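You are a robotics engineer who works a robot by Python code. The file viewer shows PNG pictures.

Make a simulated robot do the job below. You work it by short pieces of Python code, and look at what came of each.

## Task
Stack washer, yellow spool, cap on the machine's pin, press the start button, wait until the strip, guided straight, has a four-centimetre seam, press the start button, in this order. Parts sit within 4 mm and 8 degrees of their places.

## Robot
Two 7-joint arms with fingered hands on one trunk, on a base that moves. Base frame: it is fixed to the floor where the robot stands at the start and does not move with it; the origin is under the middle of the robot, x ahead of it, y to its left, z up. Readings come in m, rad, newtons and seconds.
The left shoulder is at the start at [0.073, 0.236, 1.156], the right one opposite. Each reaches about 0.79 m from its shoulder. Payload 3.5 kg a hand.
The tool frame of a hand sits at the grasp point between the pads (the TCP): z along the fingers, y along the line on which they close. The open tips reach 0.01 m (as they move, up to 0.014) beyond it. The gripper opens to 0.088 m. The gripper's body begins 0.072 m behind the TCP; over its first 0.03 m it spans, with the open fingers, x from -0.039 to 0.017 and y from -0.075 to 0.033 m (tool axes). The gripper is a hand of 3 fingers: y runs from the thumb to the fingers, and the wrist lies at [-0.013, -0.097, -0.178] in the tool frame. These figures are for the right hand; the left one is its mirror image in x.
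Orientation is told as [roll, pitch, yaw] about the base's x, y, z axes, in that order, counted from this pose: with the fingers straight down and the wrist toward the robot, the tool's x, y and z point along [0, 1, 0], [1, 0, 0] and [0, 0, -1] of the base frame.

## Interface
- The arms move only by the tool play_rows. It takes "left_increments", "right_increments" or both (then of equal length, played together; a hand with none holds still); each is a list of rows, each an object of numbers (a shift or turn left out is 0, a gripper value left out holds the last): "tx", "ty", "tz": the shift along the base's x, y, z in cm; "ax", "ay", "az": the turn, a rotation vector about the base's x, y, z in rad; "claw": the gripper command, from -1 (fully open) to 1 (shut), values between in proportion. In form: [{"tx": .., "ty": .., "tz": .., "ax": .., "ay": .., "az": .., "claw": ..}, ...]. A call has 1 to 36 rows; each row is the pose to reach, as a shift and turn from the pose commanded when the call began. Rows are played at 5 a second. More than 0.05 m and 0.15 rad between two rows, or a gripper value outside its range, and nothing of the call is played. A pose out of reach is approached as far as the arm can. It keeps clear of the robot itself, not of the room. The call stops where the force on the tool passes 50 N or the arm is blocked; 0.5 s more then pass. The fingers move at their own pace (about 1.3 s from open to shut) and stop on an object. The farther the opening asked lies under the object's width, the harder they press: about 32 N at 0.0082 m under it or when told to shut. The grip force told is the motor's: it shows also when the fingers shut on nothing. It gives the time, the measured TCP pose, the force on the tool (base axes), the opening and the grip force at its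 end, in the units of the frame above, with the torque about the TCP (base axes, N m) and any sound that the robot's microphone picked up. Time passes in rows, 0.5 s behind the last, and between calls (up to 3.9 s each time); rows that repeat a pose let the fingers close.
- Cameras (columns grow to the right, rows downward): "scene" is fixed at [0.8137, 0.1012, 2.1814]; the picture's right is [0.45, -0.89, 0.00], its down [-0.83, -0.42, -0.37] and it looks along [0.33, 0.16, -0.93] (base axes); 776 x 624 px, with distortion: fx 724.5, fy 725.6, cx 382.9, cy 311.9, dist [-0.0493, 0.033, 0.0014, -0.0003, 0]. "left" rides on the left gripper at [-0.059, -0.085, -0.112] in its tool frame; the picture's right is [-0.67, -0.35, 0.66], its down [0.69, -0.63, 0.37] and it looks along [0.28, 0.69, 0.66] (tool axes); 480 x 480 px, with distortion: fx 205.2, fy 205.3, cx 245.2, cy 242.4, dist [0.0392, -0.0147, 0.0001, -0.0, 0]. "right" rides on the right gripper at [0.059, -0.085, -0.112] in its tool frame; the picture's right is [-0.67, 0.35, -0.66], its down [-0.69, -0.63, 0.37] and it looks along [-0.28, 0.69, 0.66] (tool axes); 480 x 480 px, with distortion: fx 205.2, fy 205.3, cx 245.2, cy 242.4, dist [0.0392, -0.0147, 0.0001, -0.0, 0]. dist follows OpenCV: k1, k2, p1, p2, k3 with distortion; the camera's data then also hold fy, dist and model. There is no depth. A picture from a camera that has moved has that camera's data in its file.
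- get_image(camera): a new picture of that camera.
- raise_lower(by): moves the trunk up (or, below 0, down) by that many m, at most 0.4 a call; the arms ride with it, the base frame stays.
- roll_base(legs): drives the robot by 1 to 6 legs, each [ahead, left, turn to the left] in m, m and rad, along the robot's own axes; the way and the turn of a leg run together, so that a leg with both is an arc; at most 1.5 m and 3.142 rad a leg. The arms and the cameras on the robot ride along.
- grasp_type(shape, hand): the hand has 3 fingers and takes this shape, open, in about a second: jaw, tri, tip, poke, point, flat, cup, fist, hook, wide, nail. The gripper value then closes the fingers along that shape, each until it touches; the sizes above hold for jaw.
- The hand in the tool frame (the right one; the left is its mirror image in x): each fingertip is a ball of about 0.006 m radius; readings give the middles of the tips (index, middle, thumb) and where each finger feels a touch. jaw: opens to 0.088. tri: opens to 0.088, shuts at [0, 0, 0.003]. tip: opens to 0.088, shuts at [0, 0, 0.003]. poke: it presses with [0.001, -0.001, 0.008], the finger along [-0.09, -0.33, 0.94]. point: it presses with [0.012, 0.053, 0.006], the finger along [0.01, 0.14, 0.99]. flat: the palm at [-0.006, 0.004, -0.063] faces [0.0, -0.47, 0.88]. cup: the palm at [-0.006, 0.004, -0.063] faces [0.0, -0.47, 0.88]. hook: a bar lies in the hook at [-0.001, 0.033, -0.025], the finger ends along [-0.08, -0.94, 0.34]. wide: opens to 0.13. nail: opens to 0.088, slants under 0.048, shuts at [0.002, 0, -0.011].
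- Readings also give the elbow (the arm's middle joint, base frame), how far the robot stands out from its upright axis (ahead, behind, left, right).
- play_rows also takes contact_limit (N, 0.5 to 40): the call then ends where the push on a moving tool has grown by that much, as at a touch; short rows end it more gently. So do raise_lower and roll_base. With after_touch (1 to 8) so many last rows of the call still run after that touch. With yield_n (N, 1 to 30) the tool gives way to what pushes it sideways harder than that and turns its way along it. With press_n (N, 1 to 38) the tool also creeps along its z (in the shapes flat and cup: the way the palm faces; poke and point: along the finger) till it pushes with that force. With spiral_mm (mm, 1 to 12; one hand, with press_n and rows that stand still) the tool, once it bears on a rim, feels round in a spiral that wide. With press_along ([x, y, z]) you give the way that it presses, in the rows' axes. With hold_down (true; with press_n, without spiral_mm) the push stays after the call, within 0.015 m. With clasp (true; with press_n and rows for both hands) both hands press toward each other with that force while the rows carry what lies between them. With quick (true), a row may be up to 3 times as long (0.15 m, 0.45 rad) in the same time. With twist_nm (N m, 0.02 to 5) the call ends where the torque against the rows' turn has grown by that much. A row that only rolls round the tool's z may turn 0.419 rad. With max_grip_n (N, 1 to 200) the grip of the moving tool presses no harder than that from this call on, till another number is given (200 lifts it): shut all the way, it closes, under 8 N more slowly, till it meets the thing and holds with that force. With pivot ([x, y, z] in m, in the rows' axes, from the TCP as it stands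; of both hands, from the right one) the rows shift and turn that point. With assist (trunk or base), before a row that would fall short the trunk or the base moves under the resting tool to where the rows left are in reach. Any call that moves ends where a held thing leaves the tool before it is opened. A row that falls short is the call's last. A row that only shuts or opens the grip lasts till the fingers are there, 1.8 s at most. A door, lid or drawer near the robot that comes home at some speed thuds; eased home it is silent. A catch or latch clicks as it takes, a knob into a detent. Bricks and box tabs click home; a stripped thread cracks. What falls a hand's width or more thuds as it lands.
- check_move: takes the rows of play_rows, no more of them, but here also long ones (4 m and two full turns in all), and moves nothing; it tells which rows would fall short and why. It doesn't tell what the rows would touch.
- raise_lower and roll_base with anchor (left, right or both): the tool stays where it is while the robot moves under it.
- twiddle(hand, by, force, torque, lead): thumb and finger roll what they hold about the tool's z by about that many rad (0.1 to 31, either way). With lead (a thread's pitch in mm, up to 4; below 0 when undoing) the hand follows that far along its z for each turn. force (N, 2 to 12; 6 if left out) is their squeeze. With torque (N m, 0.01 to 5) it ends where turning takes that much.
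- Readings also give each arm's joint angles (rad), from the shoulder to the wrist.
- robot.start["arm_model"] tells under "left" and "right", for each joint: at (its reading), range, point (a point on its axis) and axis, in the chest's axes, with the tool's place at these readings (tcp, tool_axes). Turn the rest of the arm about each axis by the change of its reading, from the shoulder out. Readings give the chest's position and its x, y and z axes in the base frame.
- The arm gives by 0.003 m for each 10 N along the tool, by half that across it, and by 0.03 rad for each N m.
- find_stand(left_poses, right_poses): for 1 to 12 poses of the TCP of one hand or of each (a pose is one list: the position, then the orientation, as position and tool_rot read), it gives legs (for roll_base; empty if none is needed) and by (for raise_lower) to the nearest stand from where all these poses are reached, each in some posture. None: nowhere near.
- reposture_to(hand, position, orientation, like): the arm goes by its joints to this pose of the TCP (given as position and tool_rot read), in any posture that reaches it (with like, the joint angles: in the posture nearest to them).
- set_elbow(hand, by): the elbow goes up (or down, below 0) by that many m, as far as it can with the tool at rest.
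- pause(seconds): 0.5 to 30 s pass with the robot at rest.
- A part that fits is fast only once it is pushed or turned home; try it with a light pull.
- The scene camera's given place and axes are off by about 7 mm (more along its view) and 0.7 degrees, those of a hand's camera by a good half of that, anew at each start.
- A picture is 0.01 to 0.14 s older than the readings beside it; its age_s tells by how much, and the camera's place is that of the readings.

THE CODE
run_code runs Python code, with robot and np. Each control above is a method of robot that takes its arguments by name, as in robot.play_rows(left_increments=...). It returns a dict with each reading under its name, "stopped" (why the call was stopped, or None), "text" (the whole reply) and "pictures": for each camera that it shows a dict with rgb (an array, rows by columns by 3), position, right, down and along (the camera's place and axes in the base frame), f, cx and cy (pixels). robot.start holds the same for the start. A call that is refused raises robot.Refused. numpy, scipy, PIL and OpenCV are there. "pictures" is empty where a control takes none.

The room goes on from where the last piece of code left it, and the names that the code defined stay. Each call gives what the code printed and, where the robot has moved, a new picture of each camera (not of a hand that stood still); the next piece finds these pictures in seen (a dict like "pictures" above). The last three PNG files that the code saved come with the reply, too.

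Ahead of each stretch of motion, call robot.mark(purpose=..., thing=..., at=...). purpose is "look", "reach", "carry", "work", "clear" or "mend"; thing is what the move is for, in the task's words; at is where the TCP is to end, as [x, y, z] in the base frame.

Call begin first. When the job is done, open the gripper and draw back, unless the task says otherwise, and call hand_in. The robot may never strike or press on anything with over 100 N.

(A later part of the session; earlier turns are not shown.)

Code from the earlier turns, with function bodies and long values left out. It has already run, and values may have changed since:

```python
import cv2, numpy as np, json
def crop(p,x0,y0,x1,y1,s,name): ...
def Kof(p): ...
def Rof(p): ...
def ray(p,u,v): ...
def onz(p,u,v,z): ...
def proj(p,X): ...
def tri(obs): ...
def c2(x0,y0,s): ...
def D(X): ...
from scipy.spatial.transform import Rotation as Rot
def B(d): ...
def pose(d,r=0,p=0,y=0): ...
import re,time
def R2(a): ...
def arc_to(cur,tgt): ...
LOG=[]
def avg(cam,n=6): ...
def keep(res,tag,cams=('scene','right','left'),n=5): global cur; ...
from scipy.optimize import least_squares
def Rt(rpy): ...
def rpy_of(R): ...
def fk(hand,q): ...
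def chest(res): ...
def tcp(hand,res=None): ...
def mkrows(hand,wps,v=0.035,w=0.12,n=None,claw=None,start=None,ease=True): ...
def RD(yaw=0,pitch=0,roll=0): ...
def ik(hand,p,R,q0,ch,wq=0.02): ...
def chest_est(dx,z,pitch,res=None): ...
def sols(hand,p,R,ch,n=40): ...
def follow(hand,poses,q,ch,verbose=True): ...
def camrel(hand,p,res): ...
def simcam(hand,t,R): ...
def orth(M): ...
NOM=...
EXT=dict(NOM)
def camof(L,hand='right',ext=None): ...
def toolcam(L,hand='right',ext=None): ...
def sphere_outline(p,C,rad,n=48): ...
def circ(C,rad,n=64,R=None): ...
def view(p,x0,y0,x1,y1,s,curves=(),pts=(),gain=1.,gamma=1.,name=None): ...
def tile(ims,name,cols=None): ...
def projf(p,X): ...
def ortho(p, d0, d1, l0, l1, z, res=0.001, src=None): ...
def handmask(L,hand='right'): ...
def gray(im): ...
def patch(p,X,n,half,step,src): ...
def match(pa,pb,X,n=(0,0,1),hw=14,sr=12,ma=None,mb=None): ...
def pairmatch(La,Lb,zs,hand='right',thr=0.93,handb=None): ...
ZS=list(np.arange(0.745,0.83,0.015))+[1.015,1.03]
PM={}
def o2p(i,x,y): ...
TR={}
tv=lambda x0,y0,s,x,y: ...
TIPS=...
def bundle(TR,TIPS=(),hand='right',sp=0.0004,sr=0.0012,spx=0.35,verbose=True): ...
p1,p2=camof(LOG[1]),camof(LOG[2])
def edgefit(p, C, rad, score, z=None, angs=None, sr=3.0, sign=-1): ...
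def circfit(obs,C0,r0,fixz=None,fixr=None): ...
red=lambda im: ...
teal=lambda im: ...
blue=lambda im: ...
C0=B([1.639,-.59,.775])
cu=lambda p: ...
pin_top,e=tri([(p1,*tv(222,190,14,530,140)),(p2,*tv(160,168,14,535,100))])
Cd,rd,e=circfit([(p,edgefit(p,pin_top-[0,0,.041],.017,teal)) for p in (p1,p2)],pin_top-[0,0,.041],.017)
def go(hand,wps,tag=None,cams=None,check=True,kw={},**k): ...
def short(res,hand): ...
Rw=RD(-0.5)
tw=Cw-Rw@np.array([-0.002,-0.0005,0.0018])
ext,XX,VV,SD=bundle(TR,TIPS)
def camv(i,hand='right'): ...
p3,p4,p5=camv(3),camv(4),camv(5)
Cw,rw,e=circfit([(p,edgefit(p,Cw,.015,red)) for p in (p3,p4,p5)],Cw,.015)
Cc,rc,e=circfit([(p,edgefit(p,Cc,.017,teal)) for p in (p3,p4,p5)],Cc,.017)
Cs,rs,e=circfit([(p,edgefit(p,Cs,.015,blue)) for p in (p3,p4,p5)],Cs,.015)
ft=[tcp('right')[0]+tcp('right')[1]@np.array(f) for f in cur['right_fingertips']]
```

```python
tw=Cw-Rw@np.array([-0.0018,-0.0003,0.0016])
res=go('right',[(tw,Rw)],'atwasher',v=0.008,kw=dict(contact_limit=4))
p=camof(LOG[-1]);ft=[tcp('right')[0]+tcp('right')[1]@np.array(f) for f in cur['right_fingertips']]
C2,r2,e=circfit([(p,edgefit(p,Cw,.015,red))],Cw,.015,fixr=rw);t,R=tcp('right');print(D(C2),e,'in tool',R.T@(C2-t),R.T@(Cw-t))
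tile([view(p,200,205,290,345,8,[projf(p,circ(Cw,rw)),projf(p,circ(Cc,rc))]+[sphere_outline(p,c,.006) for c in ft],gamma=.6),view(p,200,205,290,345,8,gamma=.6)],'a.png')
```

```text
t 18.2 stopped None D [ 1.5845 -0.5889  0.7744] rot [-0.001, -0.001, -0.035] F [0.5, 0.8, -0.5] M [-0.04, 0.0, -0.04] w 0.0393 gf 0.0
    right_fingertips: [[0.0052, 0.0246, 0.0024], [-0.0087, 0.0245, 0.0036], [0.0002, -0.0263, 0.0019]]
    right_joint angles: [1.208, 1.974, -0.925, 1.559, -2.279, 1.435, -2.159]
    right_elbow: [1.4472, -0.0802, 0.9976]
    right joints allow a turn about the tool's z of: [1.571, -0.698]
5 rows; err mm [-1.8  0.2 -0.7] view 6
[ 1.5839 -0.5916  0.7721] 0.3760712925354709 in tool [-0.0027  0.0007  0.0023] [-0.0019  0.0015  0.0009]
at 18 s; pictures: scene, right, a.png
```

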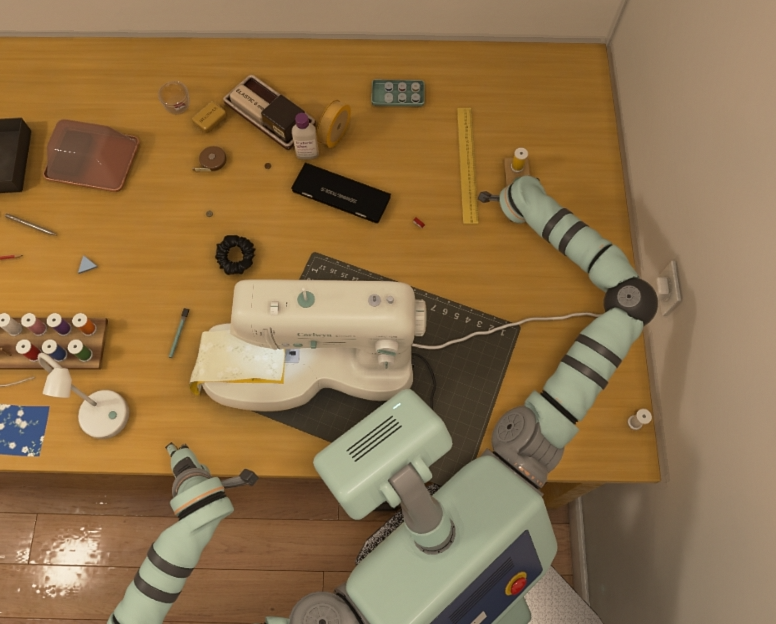

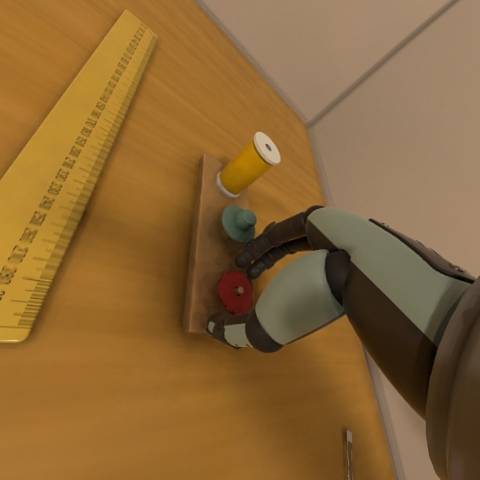

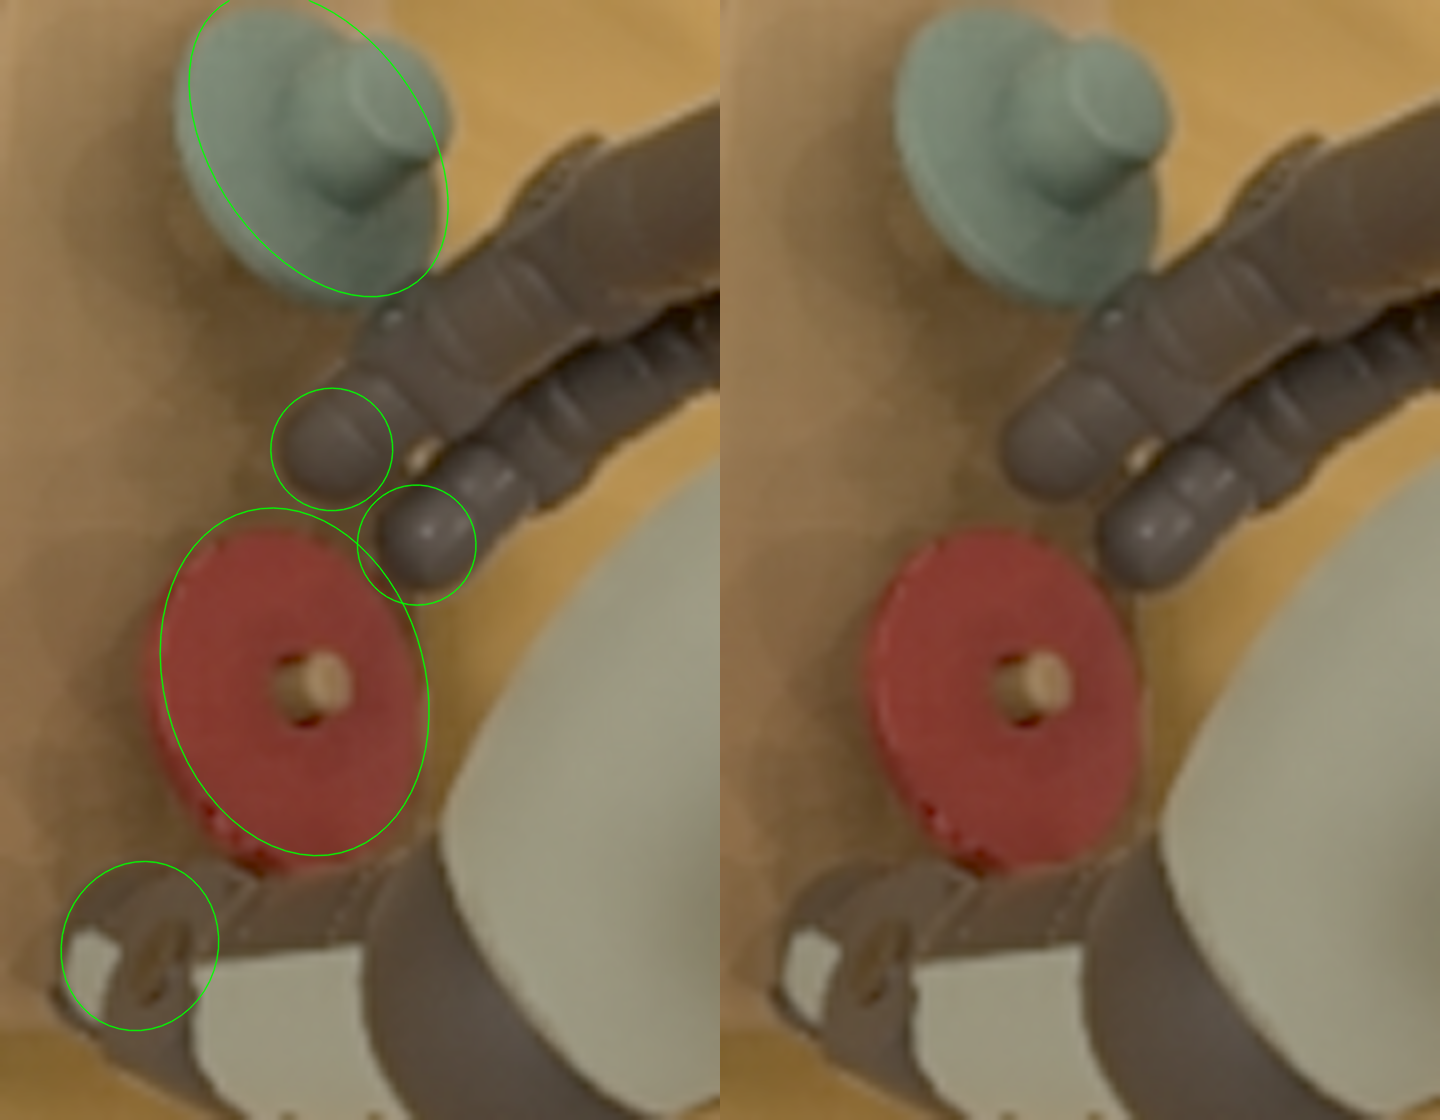

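```python
def addpairs(prs,zs,**k):
    for i,j in prs:
        PM[i,j]=pairmatch(LOG[i],LOG[j],zs,**k);print(i,j,len(PM[i,j]),end='; ')
        for n,m in enumerate(PM[i,j]): TR[f'm{i}_{j}_{n}']={i:m[0],j:m[1]}
    print()
addpairs(((5,6),(4,6)),ZS[:6])
t0=time.time()
ext,XX,VV,SD=bundle(TR,TIPS,sp=0.001,sr=0.0015,spx=0.25);EXT['right']=ext;print(time.time()-t0)
for v in VV: print(v,(VV[v][2]*1e3).round(1),'cam rep - tcp',((LOG[v]['pics']['right']['position']-camof(LOG[v],'right',NOM['right'])['position'])*1e3).round(1))
ps=[camv(i) for i in (3,4,5,6)]
Cw,rw,e=circfit([(p,edgefit(p,Cw,.015,red)) for p in ps],Cw,.015);print('washer',D(Cw),rw,e)
Cc,rc,e=circfit([(p,edgefit(p,Cc,.017,teal)) for p in ps],Cc,.017);print('cap',D(Cc),rc,e)
Cs,rs,e=circfit([(p,edgefit(p,Cs,.015,blue)) for p in ps],Cs,.015);print('spool',D(Cs),rs,e)
t,R,_=VV[6];print('in tool',R.T@(Cw-t))
```

```text
5 6 100; 4 6 29; 
ext [-0.82  6.78  0.44  4.24 -4.99  4.67] sd [0.76 1.21 1.24 1.72 1.55 1.47] px rms 0.08585486482636327 tips [-0.   0.3  0.1  0.  -0.   0.1 -0.  -0.3]
46.63974857330322
0 [ 0.1 -0.1 -0.1  0.1 -0.4  0.5] cam rep - tcp [ 0.4  0.3 -1.5]
1 [-0.2  0.5 -0.  -0.7  0.3  1.1] cam rep - tcp [ 1.9 -0.6  0.5]
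2 [ 0.  -0.1 -0.2  0.9  0.2 -0.4] cam rep - tcp [-2. -1.  0.]
3 [ 0.  -0.1  0.  -0.2  0.  -1.1] cam rep - tcp [-1.3 -0.3 -0.4]
4 [ 0.1 -0.   0.4  0.5 -0.2 -1.6] cam rep - tcp [ 0.3 -0.7 -1. ]
5 [-1.1 -0.3 -0.6 -0.9  0.8  1.9] cam rep - tcp [-1.5 -1.6 -1.6]
6 [ 1.1  0.1  0.5  0.4 -0.2 -0.1] cam rep - tcp [ 1.3 -0.4 -0.3]
washer [ 1.5845 -0.5912  0.773 ] 0.015473844470723334 0.27705433956989567
cap [ 1.6385 -0.5898  0.7784] 0.017305048873163937 0.3026425076004316
spool [ 1.6923 -0.5883  0.8171] 0.014711381749374995 0.20023488904906256
in tool [-0.0021  0.      0.0019]
at 18 s; pictures: none, as the robot has not moved
```

```python
res=robot.play_rows(right_increments=[dict(claw=0.6),dict(claw=0.6)],max_grip_n=8)
keep(res,'gripwasher',('right','scene'));short(res,'right')
p=toolcam(LOG[-1]);ft=cur['right_fingertips']
Wt,r2,e=circfit([(p,edgefit(p,[-0.0021,0,0.0019],.015,red))],np.array([-0.0021,0,0.0019]),.015,fixr=rw);print(Wt,e)
tile([view(p,200,235,280,345,9,[projf(p,circ(Wt,rw))]+[sphere_outline(p,c,.006) for c in ft],gamma=.6),view(p,200,235,280,345,9,gamma=.6)],'a.png')
```

```text
t 19.6 stopped None D [ 1.5845 -0.589   0.7747] rot [-0.001, -0.001, -0.035] F [-0.1, 0.6, -0.1] M [-0.01, -0.04, -0.03] w 0.025 gf 5.3
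    right_mean force: [-0.13, 0.11, 0.14]
    right_fingertips: [[0.0045, 0.0181, 0.0026], [-0.0105, 0.0173, 0.0032], [-0.0001, -0.0185, 0.0018]]
    right_touch: [[0.0045, 0.0138, 0.0036], [-0.0077, 0.0139, 0.0025], [0.0007, -0.0142, 0.0023]]
    right_joint angles: [1.208, 1.974, -0.925, 1.557, -2.279, 1.435, -2.159]
    right_elbow: [1.4472, -0.0802, 0.9976]
    right joints allow a turn about the tool's z of: [1.571, -0.698]
[-0.0003 -0.0025 -0.0023] 0.4672758581534805
at 20 s; pictures: scene, right, a.png
```

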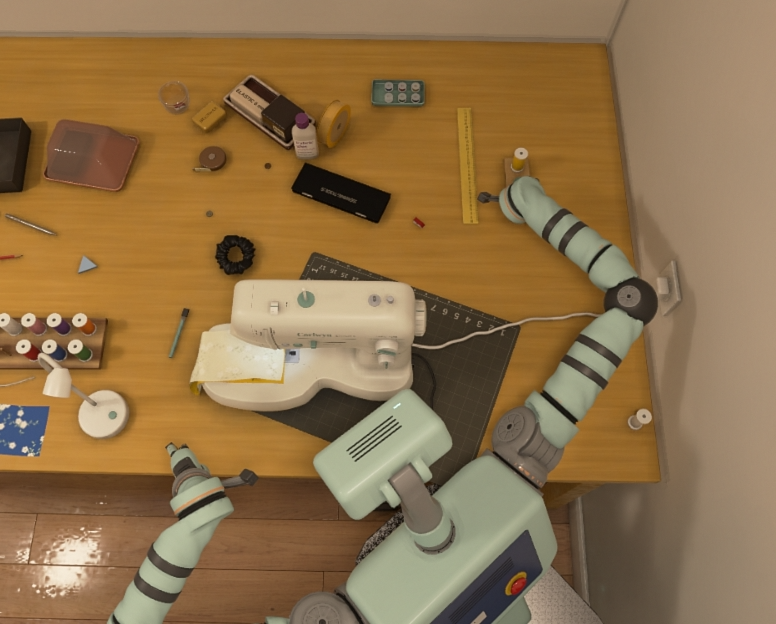

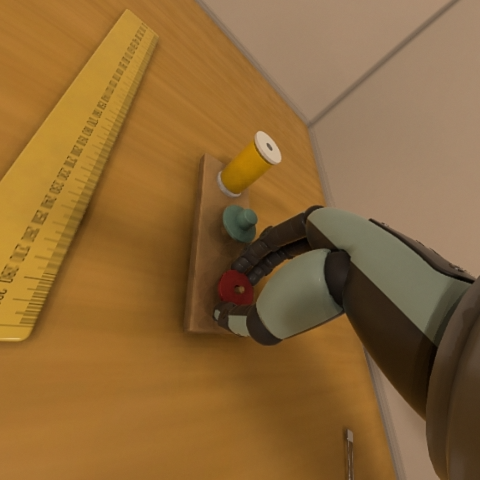

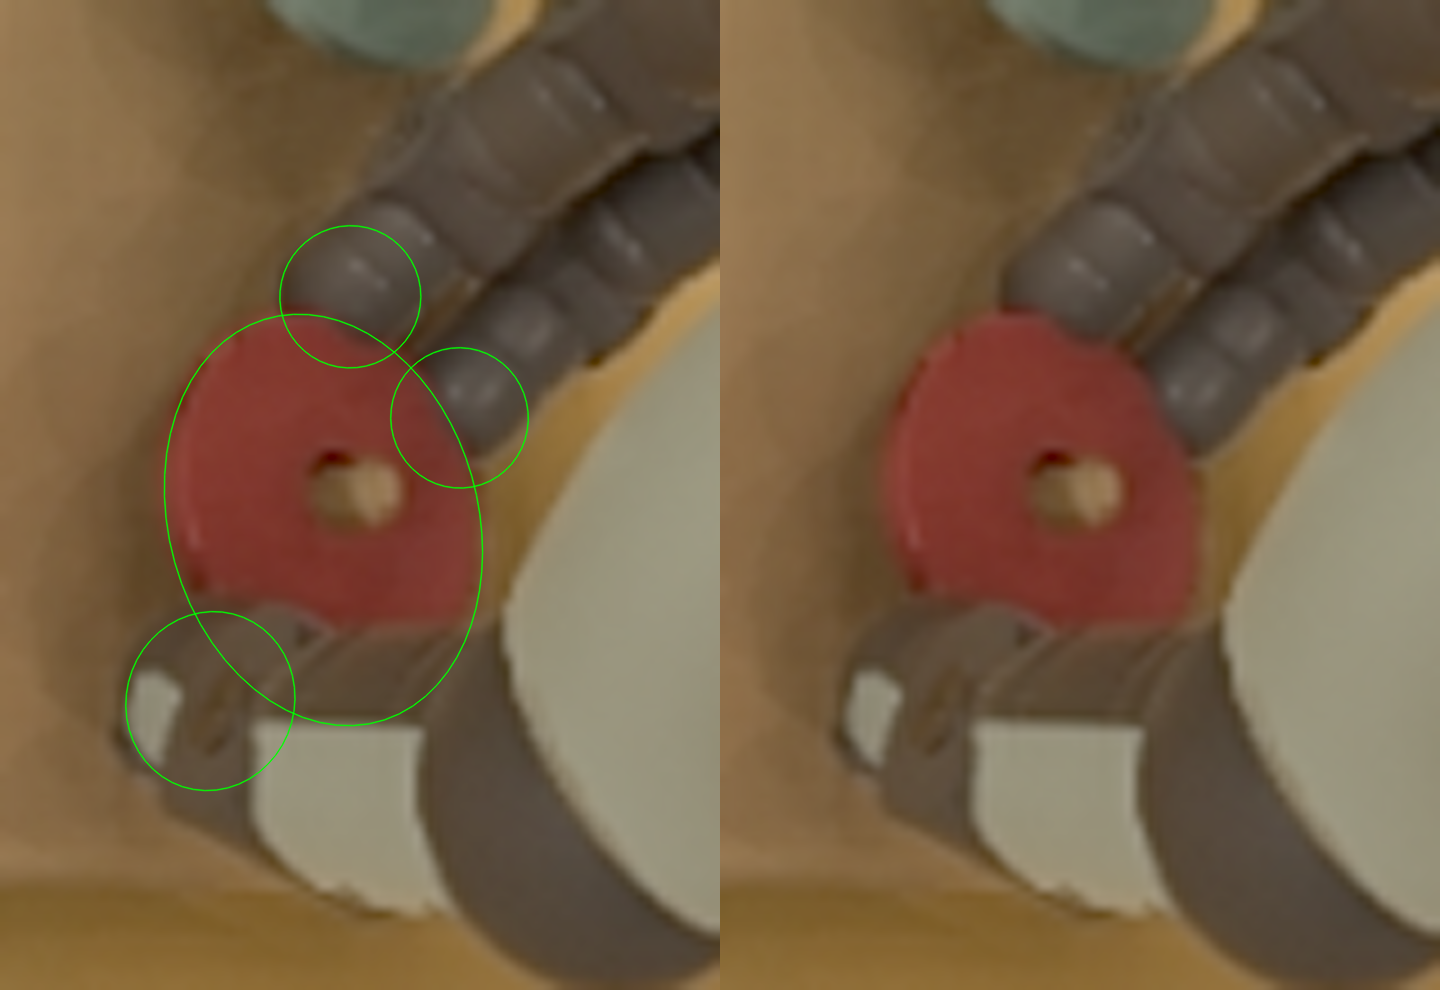

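```python
p1,p2=camv(1),camv(2)
pin_top,e=tri([(p1,*tv(222,190,14,530,140)),(p2,*tv(160,168,14,535,100))]);print('pin top',pin_top,D(pin_top),e)
Wt=np.array([-0.0016,0.0004,0.002])
t,R=tcp('right')
def pinpath(yp,dz=0.03):
    Rp=RD(yp);tp=pin_top-Rp@Wt+[0,0,dz]
    return [(t+[0,0,0.03],R),(B([1.56,-.56,0.90]),RD(-0.45)),(B([1.44,-.36,1.08]),RD(-0.1)),(tp+B([0.04,-0.04,0.012]),RD(yp-0.1)),(tp,Rp)]
for yp in (0.1,0.4,0.7):
    rows=mkrows('right',pinpath(yp)+[(pin_top+[0,0,-0.038],None)]);print(yp,len(rows),robot.check_move(right_increments=rows)['text'])
    follow('right',[tcp('right')]+pinpath(yp),cur['right_joint angles'],chest(cur))
```

```text
pin top [1.1921 0.4255 1.0736] [ 1.2566 -0.1523  1.0736] [0.0001, 0.0001]
0.1 28 every row is in reach
right fingertips at the last pose, as now bent (base frame): [[1.206, 0.44, 1.033], [1.214, 0.427, 1.033], [1.178, 0.417, 1.034]]
[ 1.585 -0.589  0.805] [ 1.24  1.97 -0.88  1.53 -2.3   1.53 -2.25] 0.0 0.0 [ 1.26  -0.72   0.999] -0.72
[ 1.56 -0.56  0.9 ] [ 1.38  1.95 -0.66  1.53 -2.51  1.94 -2.57] 0.0 0.0 [ 1.262 -0.716  1.003] -0.721
[ 1.44 -0.36  1.08] [ 2.81  1.43 -1.62  1.42 -2.76  2.56 -3.  ] 0.0 0.0 [ 1.277 -0.592  1.097] -0.707
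[ 1.296 -0.191  1.118] [ 2.88  0.89 -1.58  1.17 -2.72  2.72 -2.9 ] 0.0 0.0 [ 1.218 -0.453  1.154] -0.578
[ 1.256 -0.151  1.106] [ 2.84  0.79 -1.49  1.16 -2.71  2.69 -2.85] 0.0 0.0 [ 1.208 -0.422  1.148] -0.449
0.4 28 every row is in reach
right fingertips at the last pose, as now bent (base frame): [[1.201, 0.443, 1.033], [1.213, 0.433, 1.033], [1.182, 0.412, 1.034]]
[ 1.585 -0.589  0.805] [ 1.24  1.97 -0.88  1.53 -2.3   1.53 -2.25] 0.0 0.0 [ 1.26  -0.72   0.999] -0.72
[ 1.56 -0.56  0.9 ] [ 1.38  1.95 -0.66  1.53 -2.51  1.94 -2.57] 0.0 0.0 [ 1.262 -0.716  1.003] -0.721
[ 1.44 -0.36  1.08] [ 2.81  1.43 -1.62  1.42 -2.76  2.56 -3.  ] 0.0 0.0 [ 1.277 -0.592  1.097] -0.707
[ 1.296 -0.191  1.118] [ 2.8   0.98 -1.4   1.27 -2.61  2.54 -2.96] 0.0 0.0 [ 1.242 -0.469  1.137] -0.58
[ 1.256 -0.151  1.106] [ 2.75  0.87 -1.32  1.27 -2.6   2.5  -2.9 ] 0.0 0.0 [ 1.233 -0.437  1.133] -0.465
0.7 28 every row is in reach
right fingertips at the last pose, as now bent (base frame): [[1.196, 0.445, 1.033], [1.21, 0.439, 1.033], [1.186, 0.41, 1.034]]
[ 1.585 -0.589  0.805] [ 1.24  1.97 -0.88  1.53 -2.3   1.53 -2.25] 0.0 0.0 [ 1.26  -0.72   0.999] -0.72
[ 1.56 -0.56  0.9 ] [ 1.38  1.95 -0.66  1.53 -2.51  1.94 -2.57] 0.0 0.0 [ 1.262 -0.716  1.003] -0.721
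[ 1.44 -0.36  1.08] [ 2.81  1.43 -1.62  1.42 -2.76  2.56 -3.  ] 0.0 0.0 [ 1.277 -0.592  1.097] -0.707
[ 1.295 -0.191  1.118] [ 2.79  1.06 -1.38  1.33 -2.33  2.26 -3.  ] 0.0 0.0 [ 1.253 -0.491  1.132] -0.583
[ 1.255 -0.151  1.106] [ 2.74  0.96 -1.32  1.33 -2.3   2.21 -2.94] 0.0 0.0 [ 1.246 -0.459  1.129] -0.487
at 20 s; pictures: scene
```

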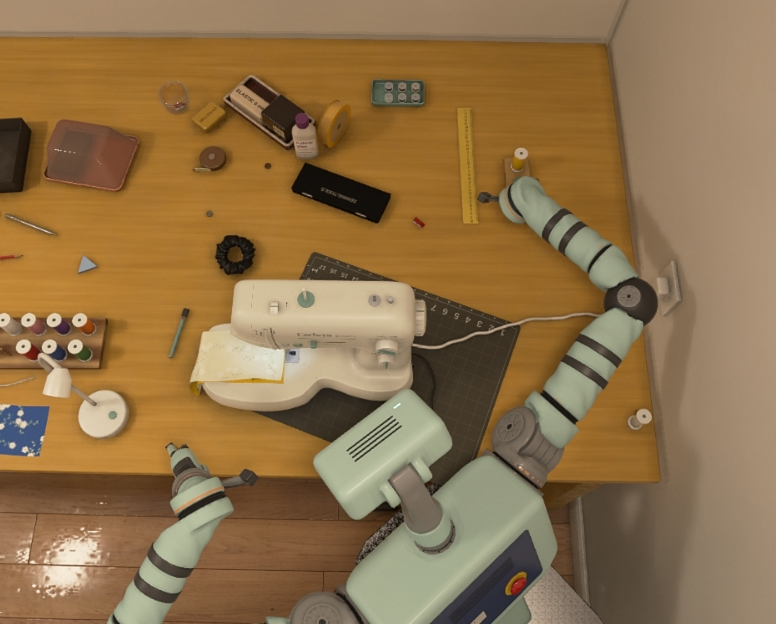

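```python
Rp=RD(0.4);tp=pin_top-Rp@Wt
robot.mark(purpose='carry',thing='washer',at=[float(x) for x in tp-[0,0,0.038]])
t,R=tcp('right')
lift=[dict(tz=z) for z in (0.4,1.0,2.0)]
rows=mkrows('right',[(t+[0,0,0.05],R),(B([1.56,-.56,0.90]),RD(-0.45)),(B([1.44,-.37,1.07]),RD(-0.1)),(tp+B([0.015,-0.055,0.03]),RD(0.35))],start=(t+[0,0,0.02],R))
for r_ in rows: r_['tz']+=2
rows=lift+rows
print(len(rows),robot.check_move(right_increments=rows)['text'])
res=robot.play_rows(right_increments=rows);keep(res,'nearpin',('right','scene'));short(res,'right');print(len(LOG)-1)
```

```text
26 every row is in reach
right fingertips at the last pose, as now bent (base frame): [[1.239, 0.401, 1.103], [1.249, 0.39, 1.103], [1.217, 0.371, 1.104]]
t 26.1 stopped None D [ 1.273  -0.2078  1.1059] rot [0.001, 0.0, 0.813] F [-0.3, 0.1, -0.1] M [-0.03, 0.02, 0.01] w 0.0235 gf 5.8
    right_fingertips: [[0.0036, 0.0168, 0.0025], [-0.0099, 0.0166, 0.003], [-0.0011, -0.0191, 0.0022]]
    right_touch: [[0.0042, 0.013, 0.0025], [-0.007, 0.0144, 0.003], [-0.0007, -0.0142, 0.0025]]
    right_joint angles: [2.871, 1.063, -1.473, 1.443, -2.435, 2.449, -2.826]
    right_elbow: [1.3329, 0.108, 1.1458]
    right joints allow a turn about the tool's z of: [0.349, -0.524]
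8
at 26 s; pictures: scene, right
```

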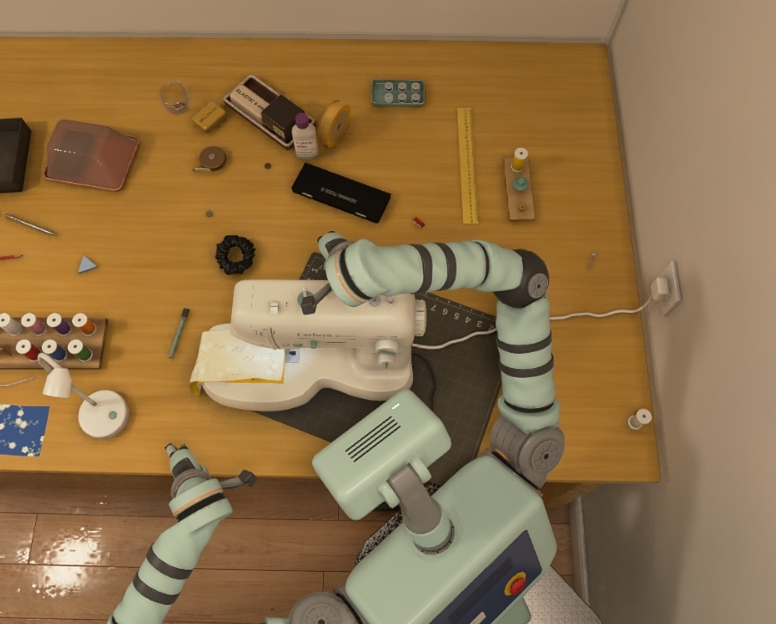

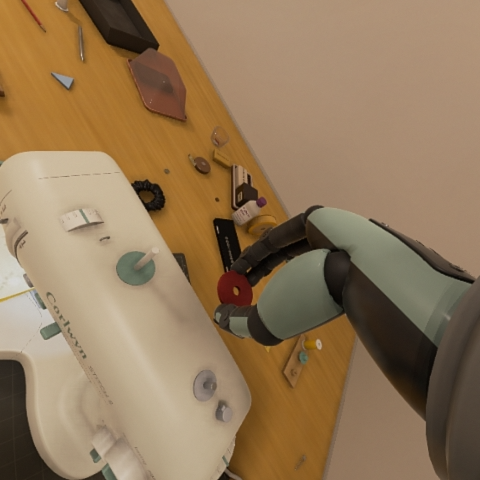

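```python
def bundle(TR,TIPS=(),hand='right',sp=0.0009,sr=0.0015,spx=0.25,verbose=True,w=0.0,iters=12):
    # Gauss-Newton with a cheap numeric jacobian; w: weight of the camera's own told place in the prior
    keys=list(TR);views=sorted({i for k in keys for i in TR[k]});vi={v:n for n,v in enumerate(views)}
    X=np.array([tri([(camof(LOG[i],hand),*uv) for i,uv in TR[k].items()])[0] for k in keys])
    ob=np.array([(vi[i],n,*uv) for n,k in enumerate(keys) for i,uv in TR[k].items()]);ov=ob[:,0].astype(int);op=ob[:,1].astype(int)
    Ts=np.array([tcp(hand,LOG[i]['res'])[0]+w*(LOG[i]['pics'][hand]['position']-camof(LOG[i],hand,NOM[hand])['position']) for i in views]);Rs=np.array([tcp(hand,LOG[i]['res'])[1] for i in views]);nv=len(views)
    pc=dict(LOG[0]['pics'][hand]);pc.update(position=np.zeros(3),right=[1,0,0],down=[0,1,0],along=[0,0,1])
    ex=np.zeros(6);dv=np.zeros((nv,6));no=len(ob);n=6+6*nv+3*len(keys)
    E=lambda ex:(NOM[hand][0]+ex[:3]*1e-3,NOM[hand][1]@Rot.from_rotvec(ex[3:]*1e-3).as_matrix())
    def f(ex,dv,X):
        ct,M=E(ex);T=Ts+dv[:,:3]*1e-3;R=Rot.from_rotvec(dv[:,3:]*1e-3).as_matrix()@Rs
        return (projf(pc,(np.einsum('nji,nj->ni',R[ov],X[op]-T[ov])-ct)@M.T)-ob[:,2:])/spx
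    def ft(ex):
        ct,M=E(ex);return np.concatenate([(projf(pc,(np.array(C)-ct)@M.T)-uv)/s for C,uv,s in TIPS]) if len(TIPS) else np.zeros(0)
    import scipy.sparse as sps
    pw=np.r_[[1/4]*3,[1/7]*3,np.tile(np.r_[[1e-3/sp]*3,[1e-3/sr]*3],nv),np.zeros(3*len(keys))]
    for it in range(iters):
        e=f(ex,dv,X);wt=1/np.sqrt(1+(e**2).sum(1)/(4 if it>2 else 100));I=[];J=[];V=[];rr=np.arange(2*no)
        for k in range(6):
            d=np.zeros(6);d[k]=.01
            for col,de in ((np.full(no,k),f(ex+d,dv,X)),(6+6*ov+k,f(ex,dv+d,X)))+(((6+6*nv+3*op+k,f(ex,dv,X+d[:3]*1e-3)),) if k<3 else ()):
                I.append(rr);J.append(np.repeat(col,2));V.append(((de-e)/.01*wt[:,None]).ravel())
        A=sps.csr_matrix((np.concatenate(V),(np.concatenate(I),np.concatenate(J))),shape=(2*no,n))
        H=(A.T@A).toarray()+np.diag(pw**2+1e-8);g=A.T@(e*wt[:,None]).ravel()+pw**2*np.r_[ex,dv.ravel(),np.zeros(3*len(keys))]
        et=ft(ex)
        if len(et):
            Jt=np.array([(ft(ex+np.eye(6)[k]*.01)-et)/.01 for k in range(6)]).T;H[:6,:6]+=Jt.T@Jt;g[:6]+=Jt.T@et
        dx=-np.linalg.solve(H,g);ex=ex+dx[:6];dv=dv+dx[6:6+6*nv].reshape(nv,6);X=X+dx[6+6*nv:].reshape(-1,3)*1e-3
    sd=np.sqrt(np.diag(np.linalg.inv(H)))
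    if verbose: print('ext',ex.round(2),'sd',sd[:6].round(2),'med px',np.median(np.abs(e))*spx,'pose rms',np.sqrt((dv[:,:3]**2).mean()).round(2),np.sqrt((dv[:,3:]**2).mean()).round(2))
    T=Ts+dv[:,:3]*1e-3;R=Rot.from_rotvec(dv[:,3:]*1e-3).as_matrix()@Rs
    return E(ex),dict(zip(keys,X)),{v:(T[k],R[k],dv[k]*1e-3) for v,k in vi.items()},dict(zip(keys,sd[6+6*nv:].reshape(-1,3)))
addpairs(((2,8),(1,8)),ZS)
for w_ in (0,1,0.5):
    t0=time.time();ext,XX,VV,SD=bundle(TR,TIPS,w=w_);print(w_,time.time()-t0,{v:(VV[v][2][:3]*1e3).round(1).tolist() for v in VV})
EXT['right']=ext
p8=camv(8)
tile([view(p8,110,238,170,292,13,[projf(p8,circ(pin_top,.003)),projf(p8,circ(pin_top-[0,0,.042],.015))],gamma=1.2),view(p8,210,262,262,316,13,gamma=.7)],'a.png')
```

```text
2 8 28; 1 8 25; 
ext [-0.98  7.2   0.76  3.87 -4.73  5.04] sd [0.72 1.12 1.19 1.6  1.4  1.38] med px 0.01938605438139973 pose rms 0.43 0.79
0 0.8449804782867432 {0: [0.1, -0.1, -0.0], 1: [0.2, 0.2, -0.2], 2: [-0.5, -0.3, -0.5], 3: [0.1, -0.1, 0.0], 4: [0.0, -0.1, 0.4], 5: [-1.1, -0.3, -0.6], 6: [1.1, 0.1, 0.4], 8: [0.2, 0.5, 0.5]}
ext [-0.98  6.47  0.21  4.42 -5.91  4.02] sd [0.72 1.12 1.19 1.6  1.4  1.38] med px 0.019450903728994717 pose rms 0.67 0.87
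1 0.8092293739318848 {0: [0.1, -0.1, -0.0], 1: [-1.3, 0.8, -0.5], 2: [1.6, 0.8, -0.5], 3: [0.9, -0.5, -0.2], 4: [-0.5, -0.0, 0.7], 5: [0.3, 0.6, 0.1], 6: [-0.3, -0.3, -0.1], 8: [-0.7, -1.3, 0.5]}
ext [-0.98  6.83  0.48  4.15 -5.32  4.53] sd [0.72 1.12 1.19 1.6  1.4  1.38] med px 0.0191318716971125 pose rms 0.34 0.82
0.5 0.8474993705749512 {0: [0.1, -0.1, -0.0], 1: [-0.5, 0.5, -0.4], 2: [0.5, 0.3, -0.5], 3: [0.5, -0.3, -0.1], 4: [-0.3, -0.1, 0.5], 5: [-0.4, 0.2, -0.3], 6: [0.4, -0.1, 0.2], 8: [-0.2, -0.4, 0.5]}
at 26 s; pictures: a.png
```

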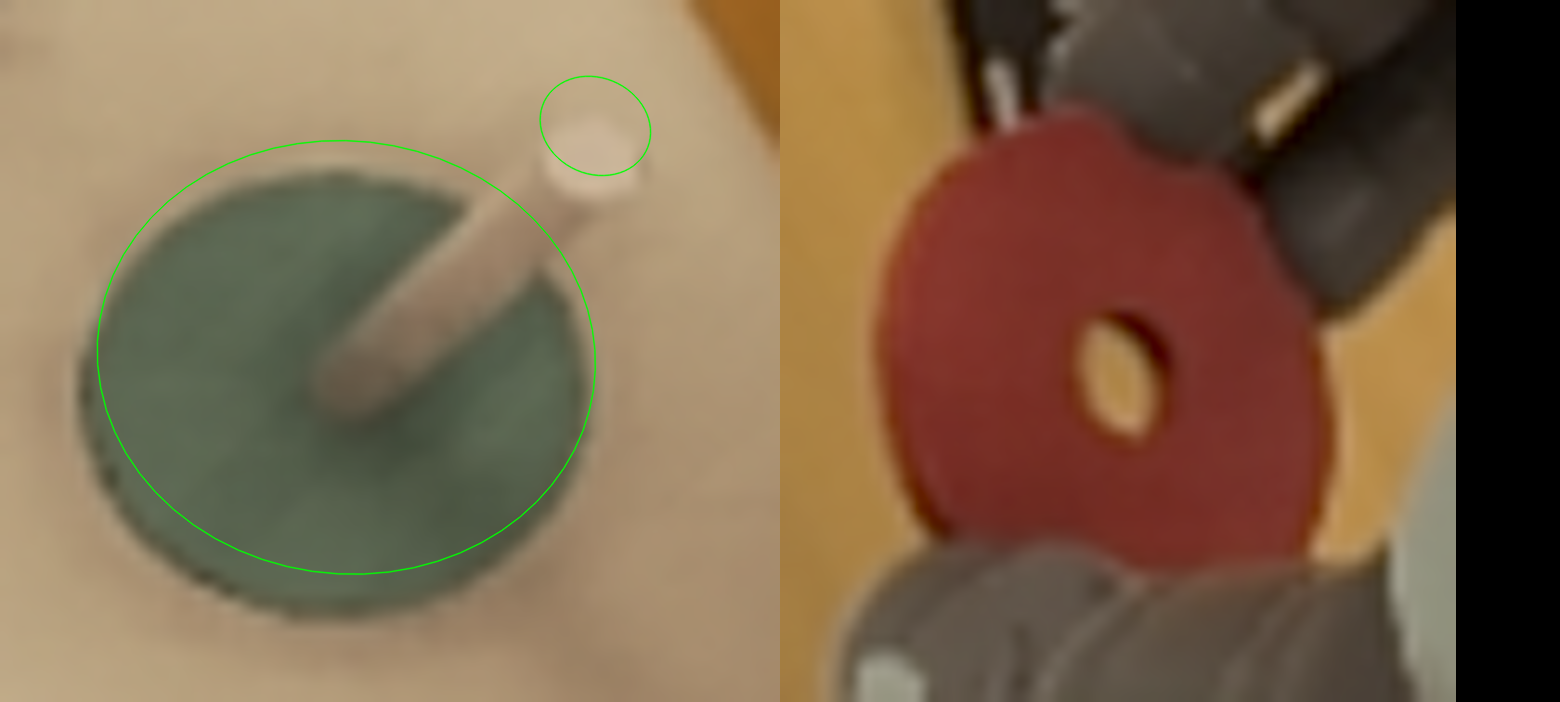

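```python
TR['pintop']={1:tv(222,190,14,530,140),2:tv(160,168,14,535,100),8:tv(110,238,13,594,160)}
def refit(show=('pintop',)):
    global ext,XX,VV,SD
    ext,XX,VV,SD=bundle(TR,TIPS,w=0.45,sp=0.0007);EXT['right']=ext
    for k in show: print(k,XX[k],D(XX[k]),SD[k].round(2))
refit();pin_top=XX['pintop']
ps=[camv(i) for i in (1,2,8)]
Cd,rd,e=circfit([(p,edgefit(p,pin_top-[0,0,.042],.015,teal)) for p in ps],pin_top-[0,0,.042],.015);print('disc',D(Cd),rd,e)
pt=toolcam(LOG[8]);hole_uv=tv(210,262,13,338,377)
for z in (0.0015,0.0025,0.0035): print(onz(pt,*hole_uv,z))
# circle through the three touches
def c3(P):
    P=np.array(P);A=2*(P[1:,:2]-P[0,:2]);b_=(P[1:,:2]**2).sum(1)-(P[0,:2]**2).sum();c=np.linalg.solve(A,b_);return c,np.linalg.norm(P[0,:2]-c)
print(c3(cur['right_touch']),c3(cur['right_fingertips']))
```

```text
ext [-1.03  6.89  0.56  4.19 -5.29  4.61] sd [0.68 1.02 1.13 1.49 1.3  1.29] med px 0.019564208545418182 pose rms 0.28 0.85
pintop [1.1912 0.4229 1.0752] [ 1.2546 -0.1542  1.0752] [1.11 1.01 1.49]
disc [ 1.2544 -0.1542  1.0325] 0.014884339876782447 0.23671678841826344
[-0.0014  0.      0.0015]
[-0.002   0.0007  0.0025]
[-0.0025  0.0014  0.0035]
(array([-0.0031,  0.0003]), np.float64(0.014664111521287231)) (array([-0.0029, -0.0006]), np.float64(0.01857925285561077))
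at 26 s; pictures: none, as the robot has not moved
```

```python
Wt=np.array([-0.0021,0.0007,0.0025])
def best(i=None):
    i=len(LOG)-1 if i is None else i
    if i in VV: return VV[i][0],VV[i][1]
    t,R=tcp('right',LOG[i]['res']);return t+0.45*(LOG[i]['pics']['right']['position']-camof(LOG[i],'right',NOM['right'])['position']),R
tp=pin_top-Rp@Wt
res=go('right',[(tp+[0,0,0.012],Rp)],'abovepin',v=0.02,start=best())
addpairs(((8,9),(2,9)),ZS);refit()
p9=camv(9);t,R=best();pin_top=XX['pintop']
E_=edgefit(p9,Cd,.015,teal);Cd9,_,e=circfit([(p9,E_)],Cd,rd,fixz=Cd[2]);print('disc here',D(Cd9),_,e,'vs',D(Cd))
print('pin - hole (mm)',(pin_top-(t+R@Wt))*1e3)
view(p9,160,255,270,335,11,[projf(p9,circ(pin_top,.0025)),projf(p9,circ(Cd,rd)),projf(p9,circ(t+R@Wt,.0035))],gamma=.8,name='a.png');
```

```text
t 27.6 stopped None D [ 1.2515 -0.1517  1.0893] rot [-0.002, 0.002, 0.86] F [0.0, -0.4, 1.1] M [0.01, -0.01, 0.02] w 0.023 gf 5.7
    right_fingertips: [[0.0045, 0.0176, 0.0044], [-0.0099, 0.0166, 0.003], [-0.0002, -0.0187, 0.0031]]
    right_touch: [[0.004, 0.0134, 0.0031], [-0.0065, 0.0146, 0.0027], [-0.0006, -0.0142, 0.0031]]
    right_joint angles: [2.806, 0.915, -1.433, 1.358, -2.419, 2.375, -2.747]
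    right_elbow: [1.3048, 0.1466, 1.1412]
    right joints allow a turn about the tool's z of: [0.698, -0.524]
5 rows; err mm [-1.8 -0.  -0.4] view 9
8 9 50; 2 9 36; 
ext [-0.96  6.85  0.44  4.   -5.54  4.62] sd [0.67 1.01 1.12 1.46 1.23 1.27] med px 0.020033366906176298 pose rms 0.32 0.86
pintop [1.1908 0.4228 1.0754] [ 1.2542 -0.1541  1.0754] [1.06 0.89 1.42]
disc here [ 1.2542 -0.1541  1.0325] 0.014876460113630629 0.1529426567888989 vs [ 1.2544 -0.1542  1.0325]
pin - hole (mm) [  1.1464   0.2391 -11.1235]
at 28 s; pictures: scene, right, a.png
```

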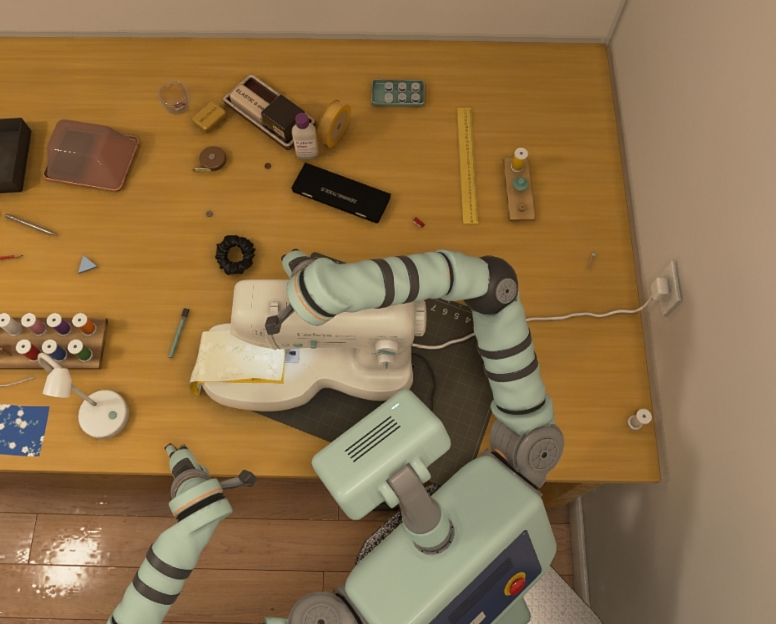

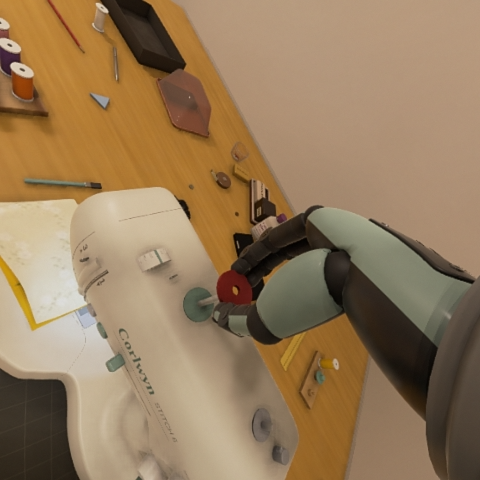

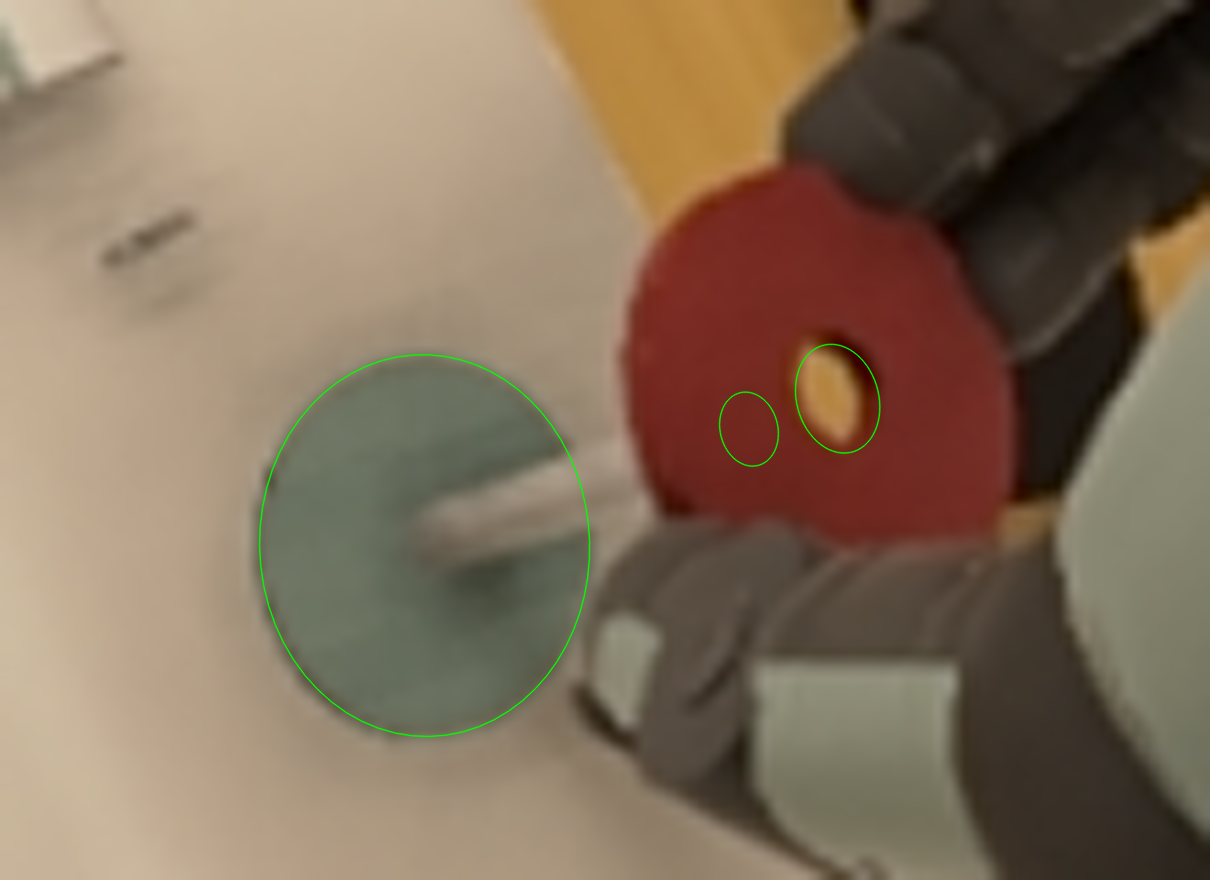

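```python
Wt=onz(toolcam(LOG[9]),*tv(160,255,11,833,393),0.0027);print(Wt)
t,R=best();d=(pin_top-(t+R@Wt))*100;print(d*10)
rows=[dict(tx=d[0],ty=d[1],tz=d[2]+z) for z in (0.7,0.4,0.25,0.1,-0.05,-0.2,-0.35,-0.5)]
rows=[{k:float(v) for k,v in r_.items()} for r_ in rows]
res=robot.play_rows(right_increments=rows,contact_limit=2);keep(res,'onpin',('right','scene'));short(res,'right')
i=len(LOG)-1;addpairs(((9,i),(8,i)),ZS);refit()
p=camv(i);t,R=best();pin_top=XX['pintop'];print('pin - hole (mm)',(pin_top-(t+R@Wt))*1e3)
tile([view(p,180,260,270,335,8,[projf(p,circ(pin_top,.0025)),projf(p,circ(Cd,rd)),projf(p,circ(t+R@Wt,.0035))],gamma=.8),view(p,180,260,270,335,8,gamma=.8)],'a.png')
```

```text
[-0.0017  0.0009  0.0027]
[  1.3132  -0.1116 -10.9224]
t 29.6 stopped None D [ 1.2539 -0.1528  1.0731] rot [0.0, 0.002, 0.86] F [0.2, 0.5, 0.4] M [-0.04, -0.01, -0.01] w 0.0229 gf 5.7
    right_fingertips: [[0.0045, 0.0176, 0.0044], [-0.0099, 0.0166, 0.003], [-0.0002, -0.0181, 0.0029]]
    right_touch: [[0.004, 0.0137, 0.003], [-0.0075, 0.0141, 0.0028], [0.0005, -0.0136, 0.0024]]
    right_joint angles: [2.77, 0.939, -1.415, 1.424, -2.419, 2.354, -2.695]
    right_elbow: [1.3128, 0.1465, 1.1339]
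    right joints allow a turn about the tool's z of: [0.698, -0.524]
9 10 113; 8 10 49; 
ext [-0.96  6.84  0.43  3.99 -5.62  4.53] sd [0.67 1.   1.12 1.46 1.2  1.25] med px 0.021111577617006105 pose rms 0.33 0.82
pintop [1.1909 0.423  1.0753] [ 1.2544 -0.154   1.0753] [1.04 0.85 1.39]
pin - hole (mm) [-0.4734  0.1695  4.5298]
at 30 s; pictures: scene, right, a.png
```

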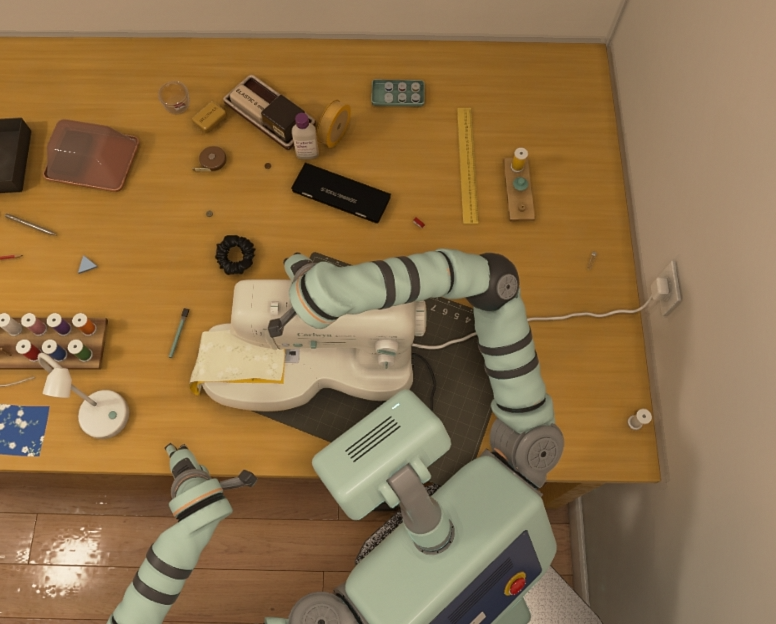

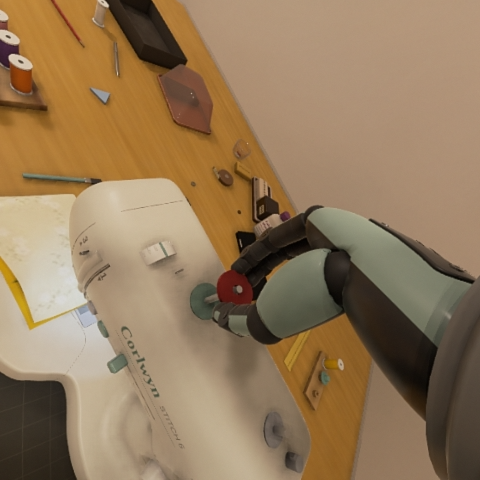

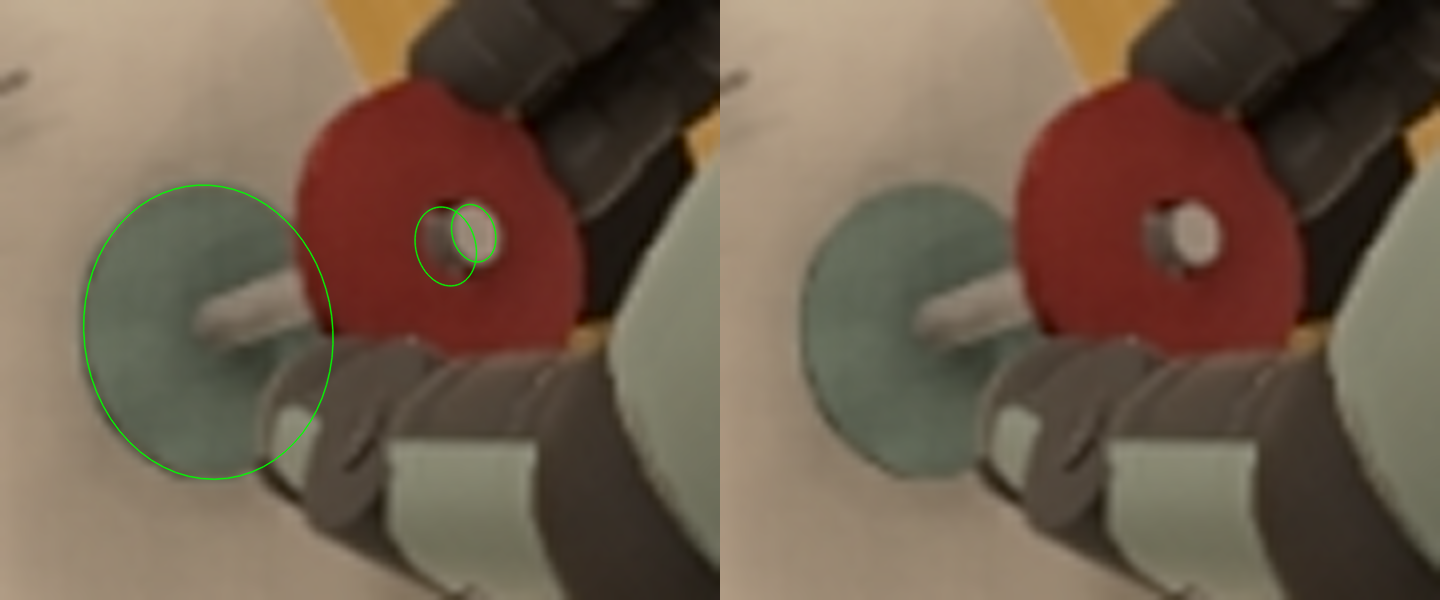

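```python
TR['pintop'][10]=tv(180,260,8,1196-720,233)
t,R=best()
res=go('right',[(np.array([t[0]-0.0003,t[1]+0.0001,1.0425]),R)],'washerdown',v=0.008,start=(t,R),kw=dict(contact_limit=3))
robot.mark(purpose='clear',thing='washer',at=[float(t[0]),float(t[1]),1.10])
res=robot.play_rows(right_increments=[dict(claw=0.0)],max_grip_n=8);keep(res,'washerfree',('right','scene'));short(res,'right')
tile([view(LOG[k]['pics']['right'],190,250,280,340,8,gamma=.8) for k in (-2,-1)],'a.png')
```

```text
t 31.3 stopped None D [ 1.2541 -0.152   1.0426] rot [0.0, 0.002, 0.86] F [1.8, -0.1, 0.1] M [0.0, -0.05, -0.01] w 0.0229 gf 5.6
    right_fingertips: [[0.0045, 0.0176, 0.0044], [-0.0093, 0.0189, 0.003], [-0.0002, -0.0181, 0.0029]]
    right_touch: [[0.0044, 0.0141, 0.0032], [-0.008, 0.0137, 0.0033], [-0.0002, -0.0138, 0.003]]
    right_joint angles: [2.704, 0.969, -1.388, 1.534, -2.421, 2.321, -2.597]
    right_elbow: [1.3236, 0.1524, 1.1157]
    right joints allow a turn about the tool's z of: [1.047, -0.698]
6 rows; err mm [0.6 1.2 0.1] view 11
t 32.6 stopped None D [ 1.2524 -0.1516  1.043 ] rot [-0.002, 0.002, 0.86] F [-0.7, 0.0, 0.1] M [0.01, 0.03, 0.01] w 0.0425 gf 0.0
    right_mean force: [0.41, -0.33, 0.14]
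    right_fingertips: [[0.006, 0.0278, 0.0041], [-0.0093, 0.0276, 0.0026], [0.0004, -0.0279, 0.0024]]
    right_joint angles: [2.704, 0.967, -1.388, 1.534, -2.421, 2.321, -2.597]
    right_elbow: [1.3236, 0.1524, 1.1157]
    right joints allow a turn about the tool's z of: [1.047, -0.698]
at 33 s; pictures: scene, right, a.png
```

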